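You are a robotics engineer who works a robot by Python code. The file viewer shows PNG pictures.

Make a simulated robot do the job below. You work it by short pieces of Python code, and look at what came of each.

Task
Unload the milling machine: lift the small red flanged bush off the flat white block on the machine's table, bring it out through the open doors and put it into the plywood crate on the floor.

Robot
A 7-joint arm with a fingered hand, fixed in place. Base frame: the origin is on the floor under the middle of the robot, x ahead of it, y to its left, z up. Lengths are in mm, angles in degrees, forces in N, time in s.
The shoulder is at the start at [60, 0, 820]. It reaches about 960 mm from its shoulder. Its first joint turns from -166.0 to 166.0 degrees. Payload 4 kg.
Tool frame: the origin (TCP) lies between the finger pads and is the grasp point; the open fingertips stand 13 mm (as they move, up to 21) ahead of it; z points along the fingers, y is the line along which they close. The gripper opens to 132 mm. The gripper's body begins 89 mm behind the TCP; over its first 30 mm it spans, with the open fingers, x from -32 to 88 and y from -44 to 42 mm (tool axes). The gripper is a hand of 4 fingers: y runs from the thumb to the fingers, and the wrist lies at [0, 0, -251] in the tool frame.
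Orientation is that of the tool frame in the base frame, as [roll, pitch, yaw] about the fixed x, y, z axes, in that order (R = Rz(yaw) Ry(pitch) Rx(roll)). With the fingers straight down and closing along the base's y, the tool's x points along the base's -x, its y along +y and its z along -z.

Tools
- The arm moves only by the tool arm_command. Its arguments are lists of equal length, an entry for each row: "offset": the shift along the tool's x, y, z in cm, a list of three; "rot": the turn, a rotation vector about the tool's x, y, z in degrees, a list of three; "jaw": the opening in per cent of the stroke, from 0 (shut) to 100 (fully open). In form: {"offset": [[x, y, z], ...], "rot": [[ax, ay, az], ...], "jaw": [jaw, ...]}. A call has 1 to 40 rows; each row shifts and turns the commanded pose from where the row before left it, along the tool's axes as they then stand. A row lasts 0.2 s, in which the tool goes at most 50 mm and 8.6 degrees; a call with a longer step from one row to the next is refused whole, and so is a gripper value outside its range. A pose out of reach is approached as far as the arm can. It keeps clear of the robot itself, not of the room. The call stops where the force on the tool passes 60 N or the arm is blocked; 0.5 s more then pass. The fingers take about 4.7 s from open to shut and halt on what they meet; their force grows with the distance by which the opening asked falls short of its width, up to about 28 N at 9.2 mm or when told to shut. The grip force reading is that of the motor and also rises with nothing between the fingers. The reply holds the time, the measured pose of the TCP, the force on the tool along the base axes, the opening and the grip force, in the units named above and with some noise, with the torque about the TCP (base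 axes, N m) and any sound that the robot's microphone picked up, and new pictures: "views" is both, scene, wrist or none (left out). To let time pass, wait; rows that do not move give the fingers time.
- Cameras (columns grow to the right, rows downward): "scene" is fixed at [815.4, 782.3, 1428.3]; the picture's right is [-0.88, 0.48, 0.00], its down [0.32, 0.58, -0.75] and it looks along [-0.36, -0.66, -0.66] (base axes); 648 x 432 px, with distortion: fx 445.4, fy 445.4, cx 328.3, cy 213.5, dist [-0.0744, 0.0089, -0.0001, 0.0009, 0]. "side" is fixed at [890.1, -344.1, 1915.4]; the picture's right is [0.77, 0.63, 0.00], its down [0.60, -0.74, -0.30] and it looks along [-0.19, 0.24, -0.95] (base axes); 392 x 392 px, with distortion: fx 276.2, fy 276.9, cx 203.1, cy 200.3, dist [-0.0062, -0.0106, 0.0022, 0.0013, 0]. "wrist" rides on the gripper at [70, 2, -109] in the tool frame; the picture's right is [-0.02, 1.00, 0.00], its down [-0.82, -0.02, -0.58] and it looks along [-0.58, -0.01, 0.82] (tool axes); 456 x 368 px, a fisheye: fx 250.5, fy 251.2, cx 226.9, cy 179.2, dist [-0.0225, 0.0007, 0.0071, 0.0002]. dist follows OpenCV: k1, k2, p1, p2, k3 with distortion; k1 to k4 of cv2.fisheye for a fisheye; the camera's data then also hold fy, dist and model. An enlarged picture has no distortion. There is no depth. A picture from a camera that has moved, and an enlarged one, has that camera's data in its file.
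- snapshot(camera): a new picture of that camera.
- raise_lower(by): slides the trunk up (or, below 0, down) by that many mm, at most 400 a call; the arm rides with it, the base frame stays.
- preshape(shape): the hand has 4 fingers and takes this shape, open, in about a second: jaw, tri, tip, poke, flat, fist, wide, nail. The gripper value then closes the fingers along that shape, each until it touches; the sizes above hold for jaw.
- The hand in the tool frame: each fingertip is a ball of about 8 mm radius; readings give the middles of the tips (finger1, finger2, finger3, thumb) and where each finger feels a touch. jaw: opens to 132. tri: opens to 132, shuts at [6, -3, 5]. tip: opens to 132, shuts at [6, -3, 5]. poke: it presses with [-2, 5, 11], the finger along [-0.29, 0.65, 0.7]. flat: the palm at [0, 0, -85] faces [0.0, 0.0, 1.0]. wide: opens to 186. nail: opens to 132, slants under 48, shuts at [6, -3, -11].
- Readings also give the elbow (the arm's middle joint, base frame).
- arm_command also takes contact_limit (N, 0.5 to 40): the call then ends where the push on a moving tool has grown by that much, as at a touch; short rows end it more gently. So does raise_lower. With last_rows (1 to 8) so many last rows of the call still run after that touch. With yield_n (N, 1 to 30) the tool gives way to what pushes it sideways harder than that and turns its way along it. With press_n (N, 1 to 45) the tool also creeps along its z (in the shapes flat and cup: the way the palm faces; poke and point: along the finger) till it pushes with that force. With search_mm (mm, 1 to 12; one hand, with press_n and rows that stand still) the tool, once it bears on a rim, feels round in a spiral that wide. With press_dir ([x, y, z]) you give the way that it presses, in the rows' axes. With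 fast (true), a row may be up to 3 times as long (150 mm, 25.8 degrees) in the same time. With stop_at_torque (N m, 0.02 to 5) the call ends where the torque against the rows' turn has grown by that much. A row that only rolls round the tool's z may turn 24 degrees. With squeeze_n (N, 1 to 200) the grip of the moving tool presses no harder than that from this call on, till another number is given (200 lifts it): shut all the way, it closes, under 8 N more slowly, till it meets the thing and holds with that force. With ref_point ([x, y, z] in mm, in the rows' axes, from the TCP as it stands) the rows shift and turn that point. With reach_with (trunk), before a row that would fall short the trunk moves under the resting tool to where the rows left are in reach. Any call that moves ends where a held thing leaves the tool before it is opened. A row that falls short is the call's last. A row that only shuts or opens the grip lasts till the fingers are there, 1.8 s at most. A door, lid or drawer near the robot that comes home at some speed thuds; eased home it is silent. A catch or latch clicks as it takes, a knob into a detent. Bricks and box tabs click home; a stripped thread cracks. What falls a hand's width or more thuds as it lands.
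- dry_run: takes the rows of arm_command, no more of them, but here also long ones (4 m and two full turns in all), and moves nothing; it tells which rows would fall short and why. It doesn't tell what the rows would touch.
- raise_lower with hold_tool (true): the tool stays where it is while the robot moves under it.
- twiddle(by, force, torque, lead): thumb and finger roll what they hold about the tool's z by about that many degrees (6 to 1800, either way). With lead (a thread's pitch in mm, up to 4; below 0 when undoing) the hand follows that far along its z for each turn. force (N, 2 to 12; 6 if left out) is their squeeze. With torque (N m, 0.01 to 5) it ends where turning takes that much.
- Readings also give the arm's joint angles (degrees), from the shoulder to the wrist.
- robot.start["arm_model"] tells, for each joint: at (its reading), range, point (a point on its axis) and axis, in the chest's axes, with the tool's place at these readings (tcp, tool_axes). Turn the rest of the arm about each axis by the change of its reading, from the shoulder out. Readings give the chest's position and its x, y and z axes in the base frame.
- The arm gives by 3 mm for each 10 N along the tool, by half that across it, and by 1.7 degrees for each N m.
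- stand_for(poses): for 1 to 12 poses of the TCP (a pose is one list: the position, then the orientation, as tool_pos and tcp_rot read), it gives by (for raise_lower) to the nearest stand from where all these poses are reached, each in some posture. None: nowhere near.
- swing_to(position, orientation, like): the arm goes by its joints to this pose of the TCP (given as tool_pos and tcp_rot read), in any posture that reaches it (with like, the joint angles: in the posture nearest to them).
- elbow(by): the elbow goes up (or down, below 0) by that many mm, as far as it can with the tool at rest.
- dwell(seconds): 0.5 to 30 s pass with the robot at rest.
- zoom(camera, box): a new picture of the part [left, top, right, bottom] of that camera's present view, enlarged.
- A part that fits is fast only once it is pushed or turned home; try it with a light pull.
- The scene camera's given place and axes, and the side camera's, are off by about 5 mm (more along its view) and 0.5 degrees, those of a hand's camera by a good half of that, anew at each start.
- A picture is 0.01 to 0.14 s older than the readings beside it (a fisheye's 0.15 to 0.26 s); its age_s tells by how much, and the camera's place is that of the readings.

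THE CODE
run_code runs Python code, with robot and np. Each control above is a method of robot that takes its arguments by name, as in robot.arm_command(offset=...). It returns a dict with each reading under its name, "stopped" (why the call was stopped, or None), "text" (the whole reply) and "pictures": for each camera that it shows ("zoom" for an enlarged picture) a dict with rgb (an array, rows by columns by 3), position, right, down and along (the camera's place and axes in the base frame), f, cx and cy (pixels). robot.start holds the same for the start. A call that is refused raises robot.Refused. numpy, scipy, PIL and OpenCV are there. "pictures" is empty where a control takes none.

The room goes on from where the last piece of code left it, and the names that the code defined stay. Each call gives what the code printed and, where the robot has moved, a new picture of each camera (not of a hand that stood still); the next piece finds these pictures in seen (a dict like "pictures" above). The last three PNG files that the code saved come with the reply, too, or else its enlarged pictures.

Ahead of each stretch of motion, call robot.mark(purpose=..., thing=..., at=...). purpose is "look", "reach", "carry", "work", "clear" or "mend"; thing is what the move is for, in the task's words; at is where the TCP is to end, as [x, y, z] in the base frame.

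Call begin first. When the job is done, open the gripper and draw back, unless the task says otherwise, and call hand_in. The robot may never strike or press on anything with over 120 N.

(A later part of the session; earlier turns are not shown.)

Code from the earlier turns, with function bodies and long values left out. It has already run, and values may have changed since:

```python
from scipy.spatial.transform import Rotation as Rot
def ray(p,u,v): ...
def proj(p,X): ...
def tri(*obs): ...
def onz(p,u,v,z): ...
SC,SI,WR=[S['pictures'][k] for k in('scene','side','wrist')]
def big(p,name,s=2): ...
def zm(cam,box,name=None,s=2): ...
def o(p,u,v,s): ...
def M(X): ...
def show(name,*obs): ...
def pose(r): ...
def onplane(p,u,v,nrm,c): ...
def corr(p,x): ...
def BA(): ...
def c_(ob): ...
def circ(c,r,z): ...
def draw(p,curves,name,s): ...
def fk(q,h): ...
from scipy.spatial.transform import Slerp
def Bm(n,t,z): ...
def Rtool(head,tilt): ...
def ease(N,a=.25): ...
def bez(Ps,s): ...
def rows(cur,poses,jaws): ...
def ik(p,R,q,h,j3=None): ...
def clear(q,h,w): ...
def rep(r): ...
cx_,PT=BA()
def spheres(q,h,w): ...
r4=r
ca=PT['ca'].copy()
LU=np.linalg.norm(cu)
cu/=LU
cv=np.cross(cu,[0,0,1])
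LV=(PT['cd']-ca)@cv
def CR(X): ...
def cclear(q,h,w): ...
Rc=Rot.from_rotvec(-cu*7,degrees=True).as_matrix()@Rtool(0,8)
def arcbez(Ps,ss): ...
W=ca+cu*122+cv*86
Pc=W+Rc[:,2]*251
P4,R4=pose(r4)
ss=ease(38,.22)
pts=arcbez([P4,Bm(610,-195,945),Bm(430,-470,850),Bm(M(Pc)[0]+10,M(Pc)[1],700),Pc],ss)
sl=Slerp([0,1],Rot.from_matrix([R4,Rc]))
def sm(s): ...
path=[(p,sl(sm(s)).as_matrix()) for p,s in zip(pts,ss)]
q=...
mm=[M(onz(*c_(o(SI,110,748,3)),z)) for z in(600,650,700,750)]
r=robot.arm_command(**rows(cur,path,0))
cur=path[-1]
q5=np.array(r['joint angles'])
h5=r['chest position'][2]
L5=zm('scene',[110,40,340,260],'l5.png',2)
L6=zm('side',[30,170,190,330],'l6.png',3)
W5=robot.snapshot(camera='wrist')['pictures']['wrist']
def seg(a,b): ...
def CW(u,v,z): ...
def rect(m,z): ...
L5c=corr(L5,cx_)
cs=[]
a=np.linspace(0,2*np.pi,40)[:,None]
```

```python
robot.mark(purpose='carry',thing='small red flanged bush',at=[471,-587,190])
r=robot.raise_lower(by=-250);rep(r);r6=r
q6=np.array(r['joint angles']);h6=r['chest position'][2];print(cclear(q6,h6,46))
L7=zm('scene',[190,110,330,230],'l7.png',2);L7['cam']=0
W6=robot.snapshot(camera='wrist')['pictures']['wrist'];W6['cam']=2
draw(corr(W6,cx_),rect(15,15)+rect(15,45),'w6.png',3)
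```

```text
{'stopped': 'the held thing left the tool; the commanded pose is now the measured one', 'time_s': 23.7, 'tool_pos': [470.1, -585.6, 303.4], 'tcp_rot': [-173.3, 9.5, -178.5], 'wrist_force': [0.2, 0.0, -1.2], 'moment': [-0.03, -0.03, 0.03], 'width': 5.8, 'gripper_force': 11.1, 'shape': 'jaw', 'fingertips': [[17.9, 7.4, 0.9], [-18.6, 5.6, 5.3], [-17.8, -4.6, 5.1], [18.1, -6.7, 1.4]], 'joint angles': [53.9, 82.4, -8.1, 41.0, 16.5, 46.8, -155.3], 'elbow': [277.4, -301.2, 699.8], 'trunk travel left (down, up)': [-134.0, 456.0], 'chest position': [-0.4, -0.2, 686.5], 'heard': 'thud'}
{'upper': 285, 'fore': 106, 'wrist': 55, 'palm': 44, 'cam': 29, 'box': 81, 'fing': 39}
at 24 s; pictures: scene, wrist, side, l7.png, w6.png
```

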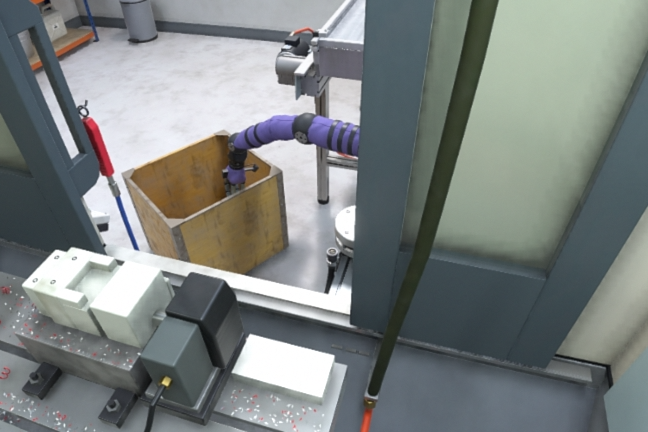

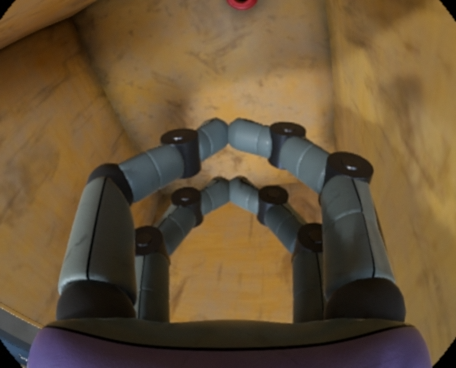

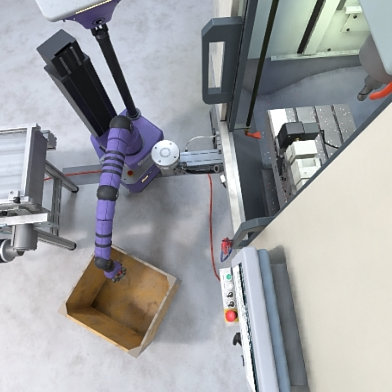

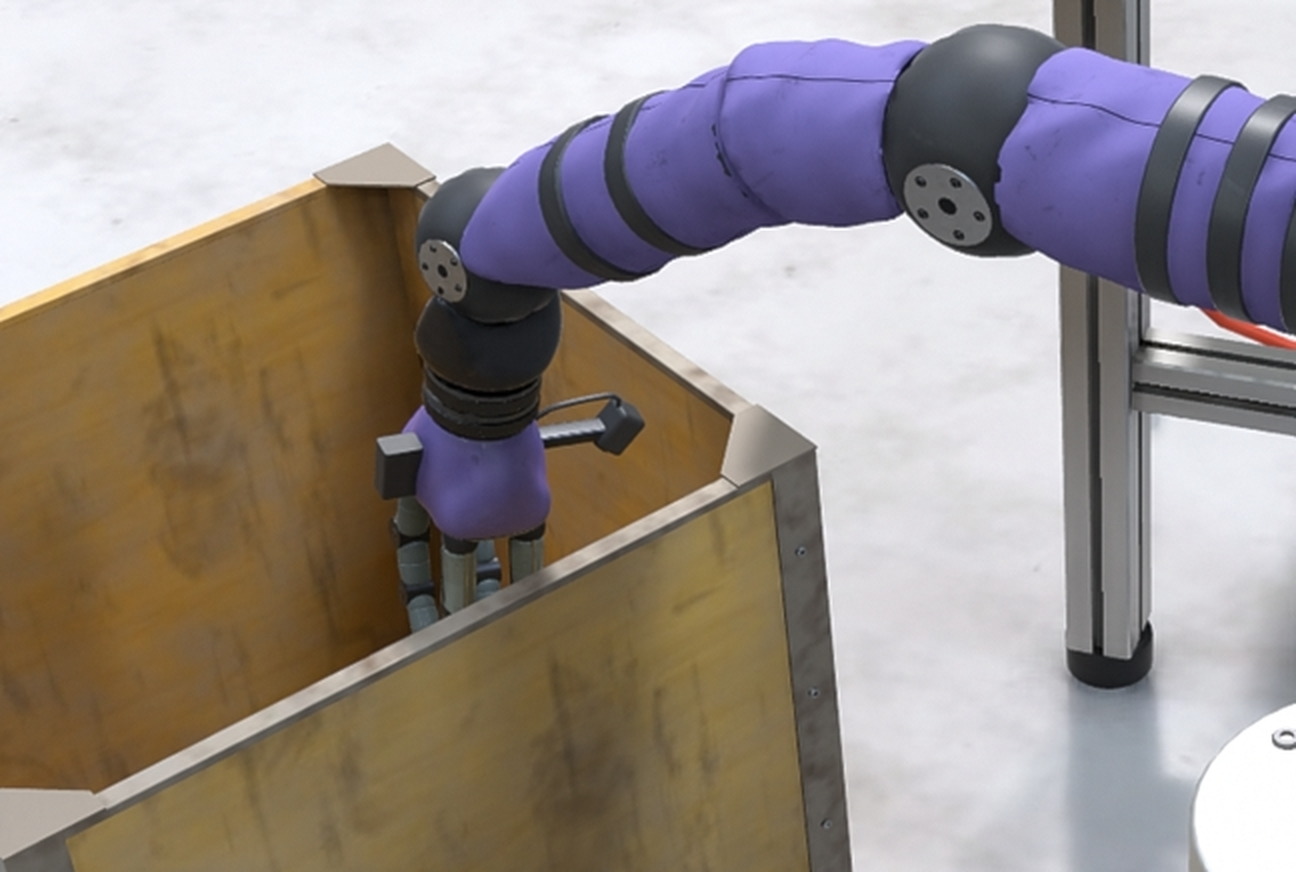

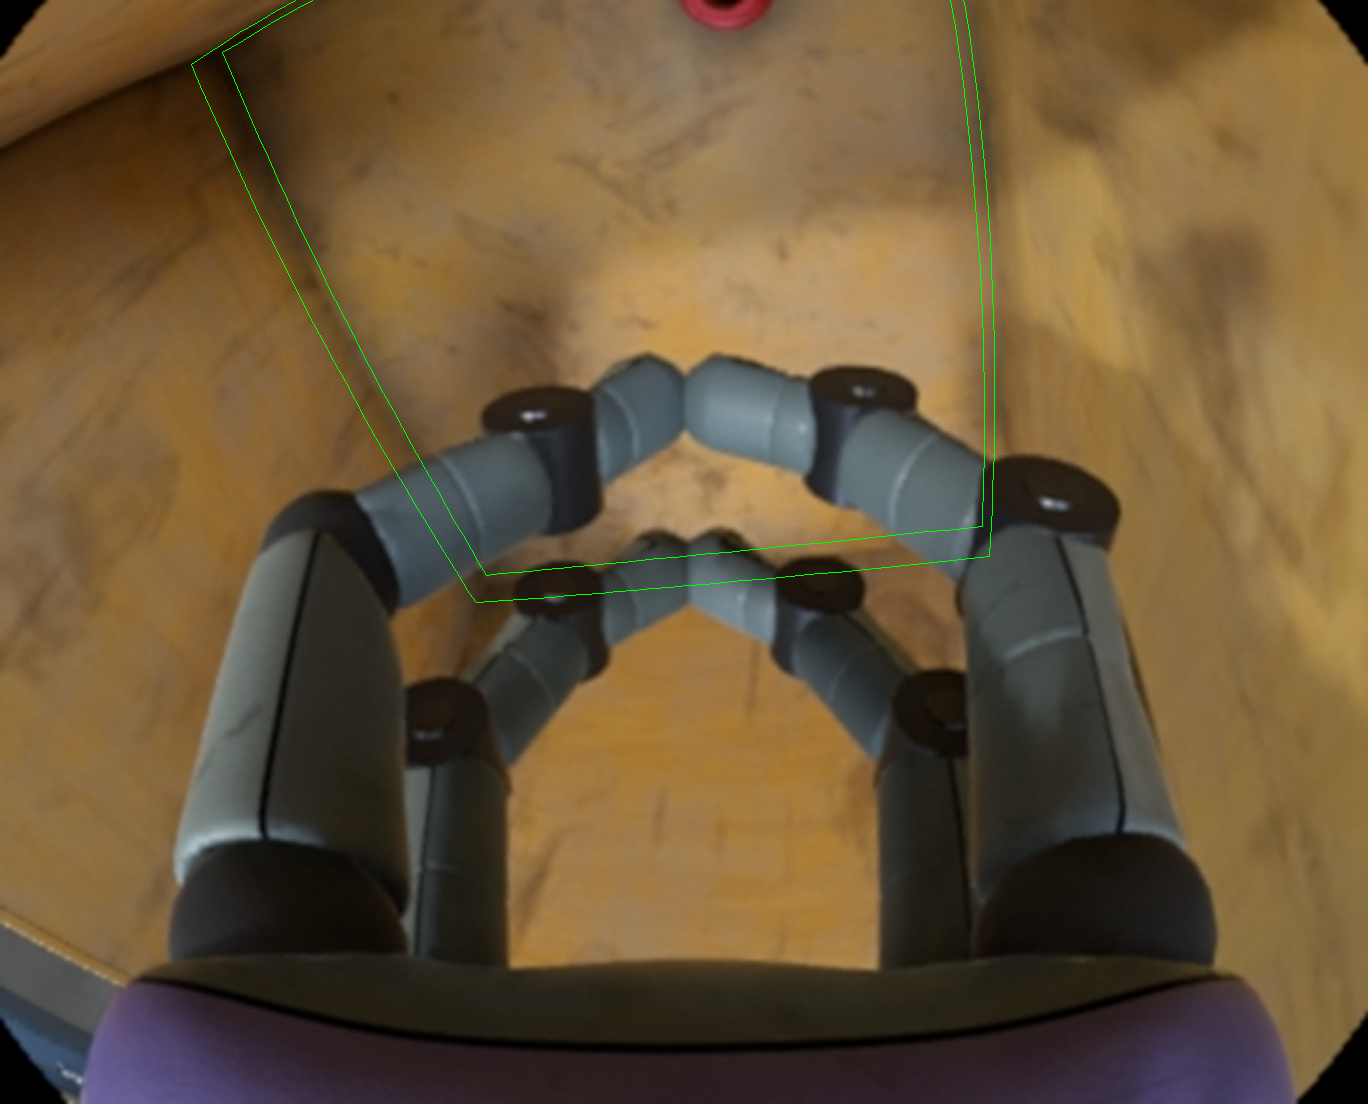

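```python
W7=zm('wrist',[200,0,285,40],'w7.png',2);W7['cam']=2
L8=zm('side',[60,230,190,360],'l8.png',2);L8['cam']=1
X=onz(*c_(o(W6,726,0,3)),40);print(X,CR(X))
```

```text
[ 404.1 -595.5   40. ] [ 91.1 120.   40. ]
at 24 s; pictures: w7.png, l8.png
```

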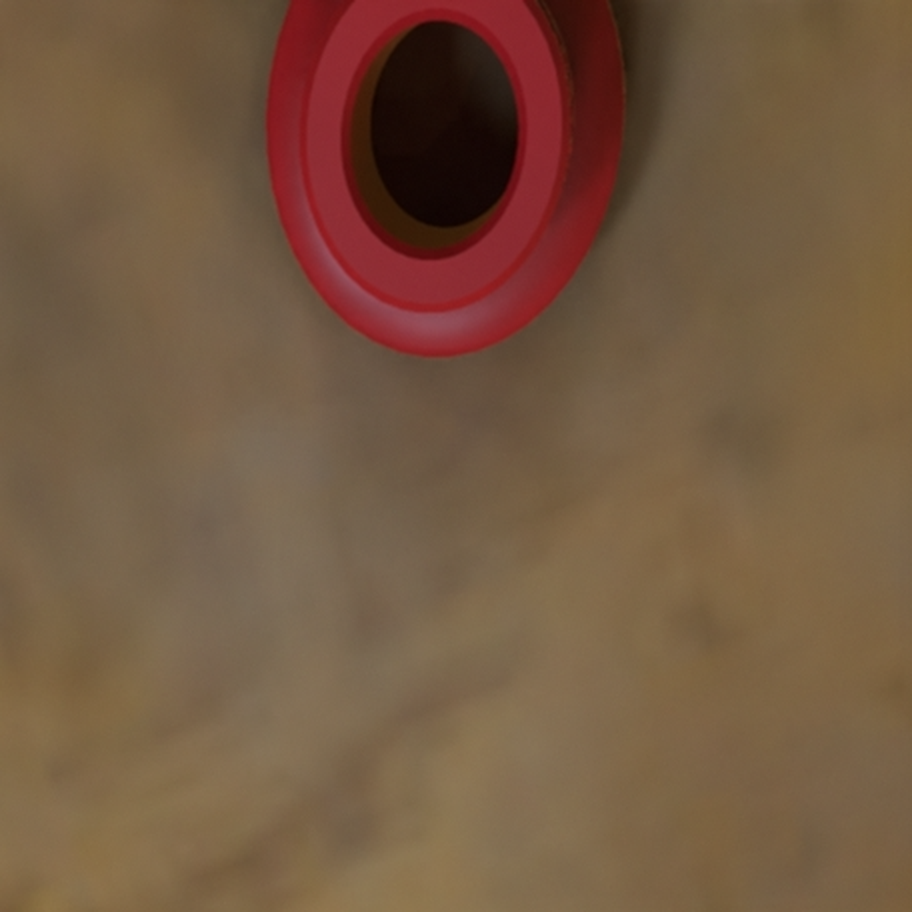

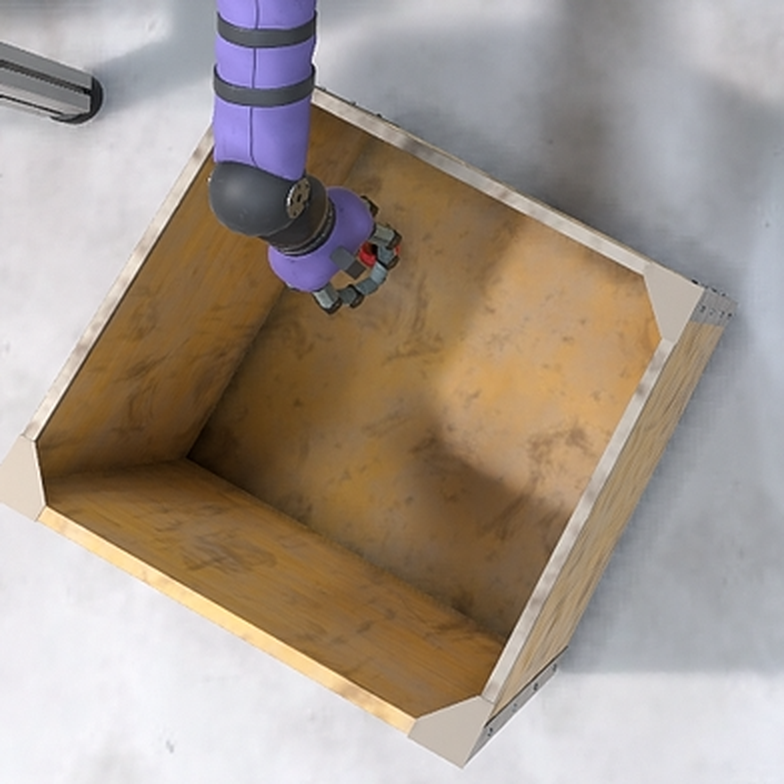

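```python
P6,R6=pose(r6);cur=(P6,R6)
Pe=P6+[-10,60,310]
path=[(p,R6) for p in arcbez([P6,P6+[0,0,230],Pe],ease(20))]
jaws=np.minimum(100,5+5*np.arange(1,21))
q=q6.copy();worst=999
for (p,R),j in zip(path,jaws):
    q,e=ik(p,R,q,h6);worst=min([worst]+list(cclear(q,h6,j*1.32).values())+[v[0] for v in clear(q,h6,j*1.32).values()]);assert e<1
print(worst);assert worst>20
robot.mark(purpose='clear',thing='plywood crate',at=Pe.round().tolist())
r=robot.arm_command(**rows(cur,path,jaws));rep(r)
L9=zm('side',[52,232,188,364],'l9.png',2);L9['cam']=1
W9=robot.snapshot(camera='wrist')['pictures']['wrist'];big(W9,'w9.png',2)
```

```text
length 320.47789184874233
30
rows 20 max step 19.6 0.0
{'stopped': None, 'time_s': 28.2, 'tool_pos': [459.3, -526.1, 612.7], 'tcp_rot': [-173.2, 9.5, -178.5], 'wrist_force': [-0.7, -0.5, -0.5], 'moment': [-0.02, 0.02, -0.01], 'width': 132.2, 'gripper_force': 0.0, 'shape': 'jaw', 'fingertips': [[17.7, 73.5, 5.1], [-17.6, 73.2, 4.9], [-17.7, -73.6, 5.1], [19.4, -73.9, 4.6]], 'joint angles': [49.1, 45.0, -10.1, 63.2, 12.9, 61.8, -151.5], 'elbow': [239.5, -220.1, 925.6], "joints allow a turn about the tool's z of": [350.0, -40.0], 'trunk travel left (down, up)': [-134.0, 456.0], 'chest position': [0.2, -0.8, 687.9]}
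at 28 s; pictures: scene, wrist, side, l9.png, w9.png
```

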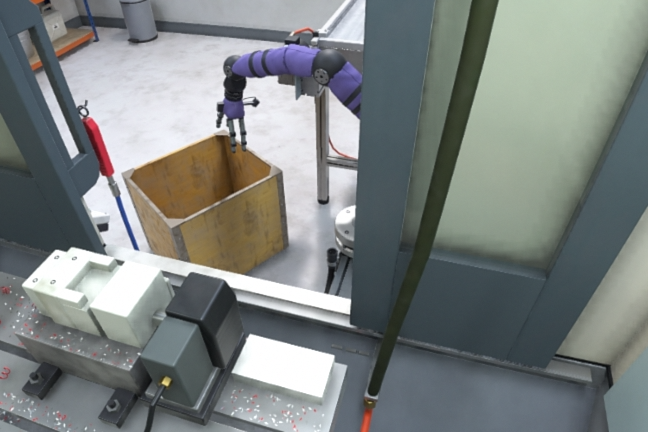

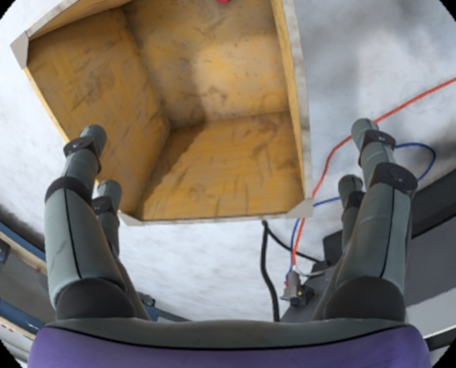

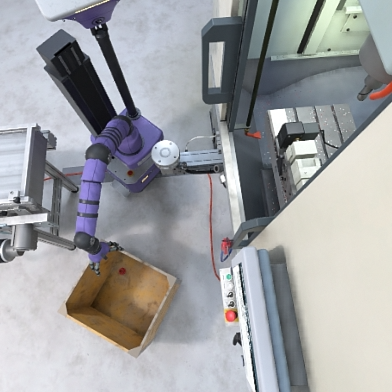

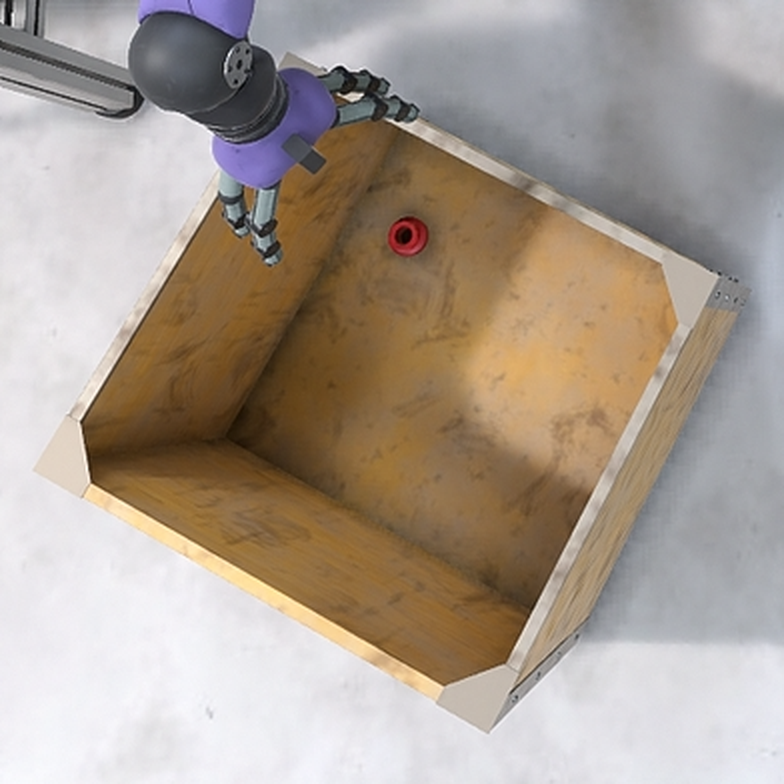

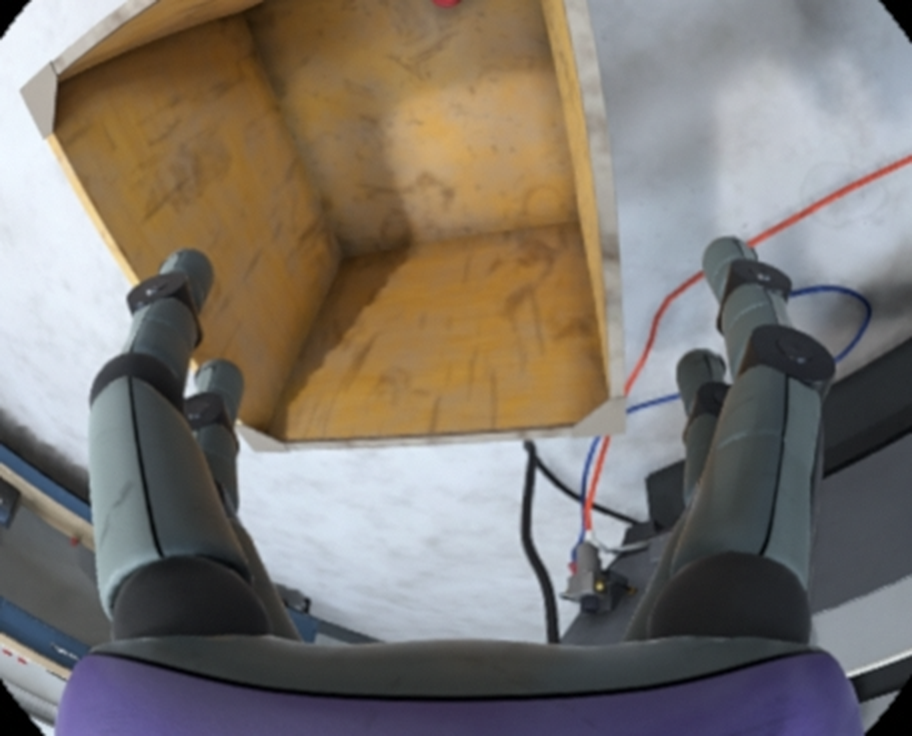

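Request:
hand_in()

```text
Handed in.
```

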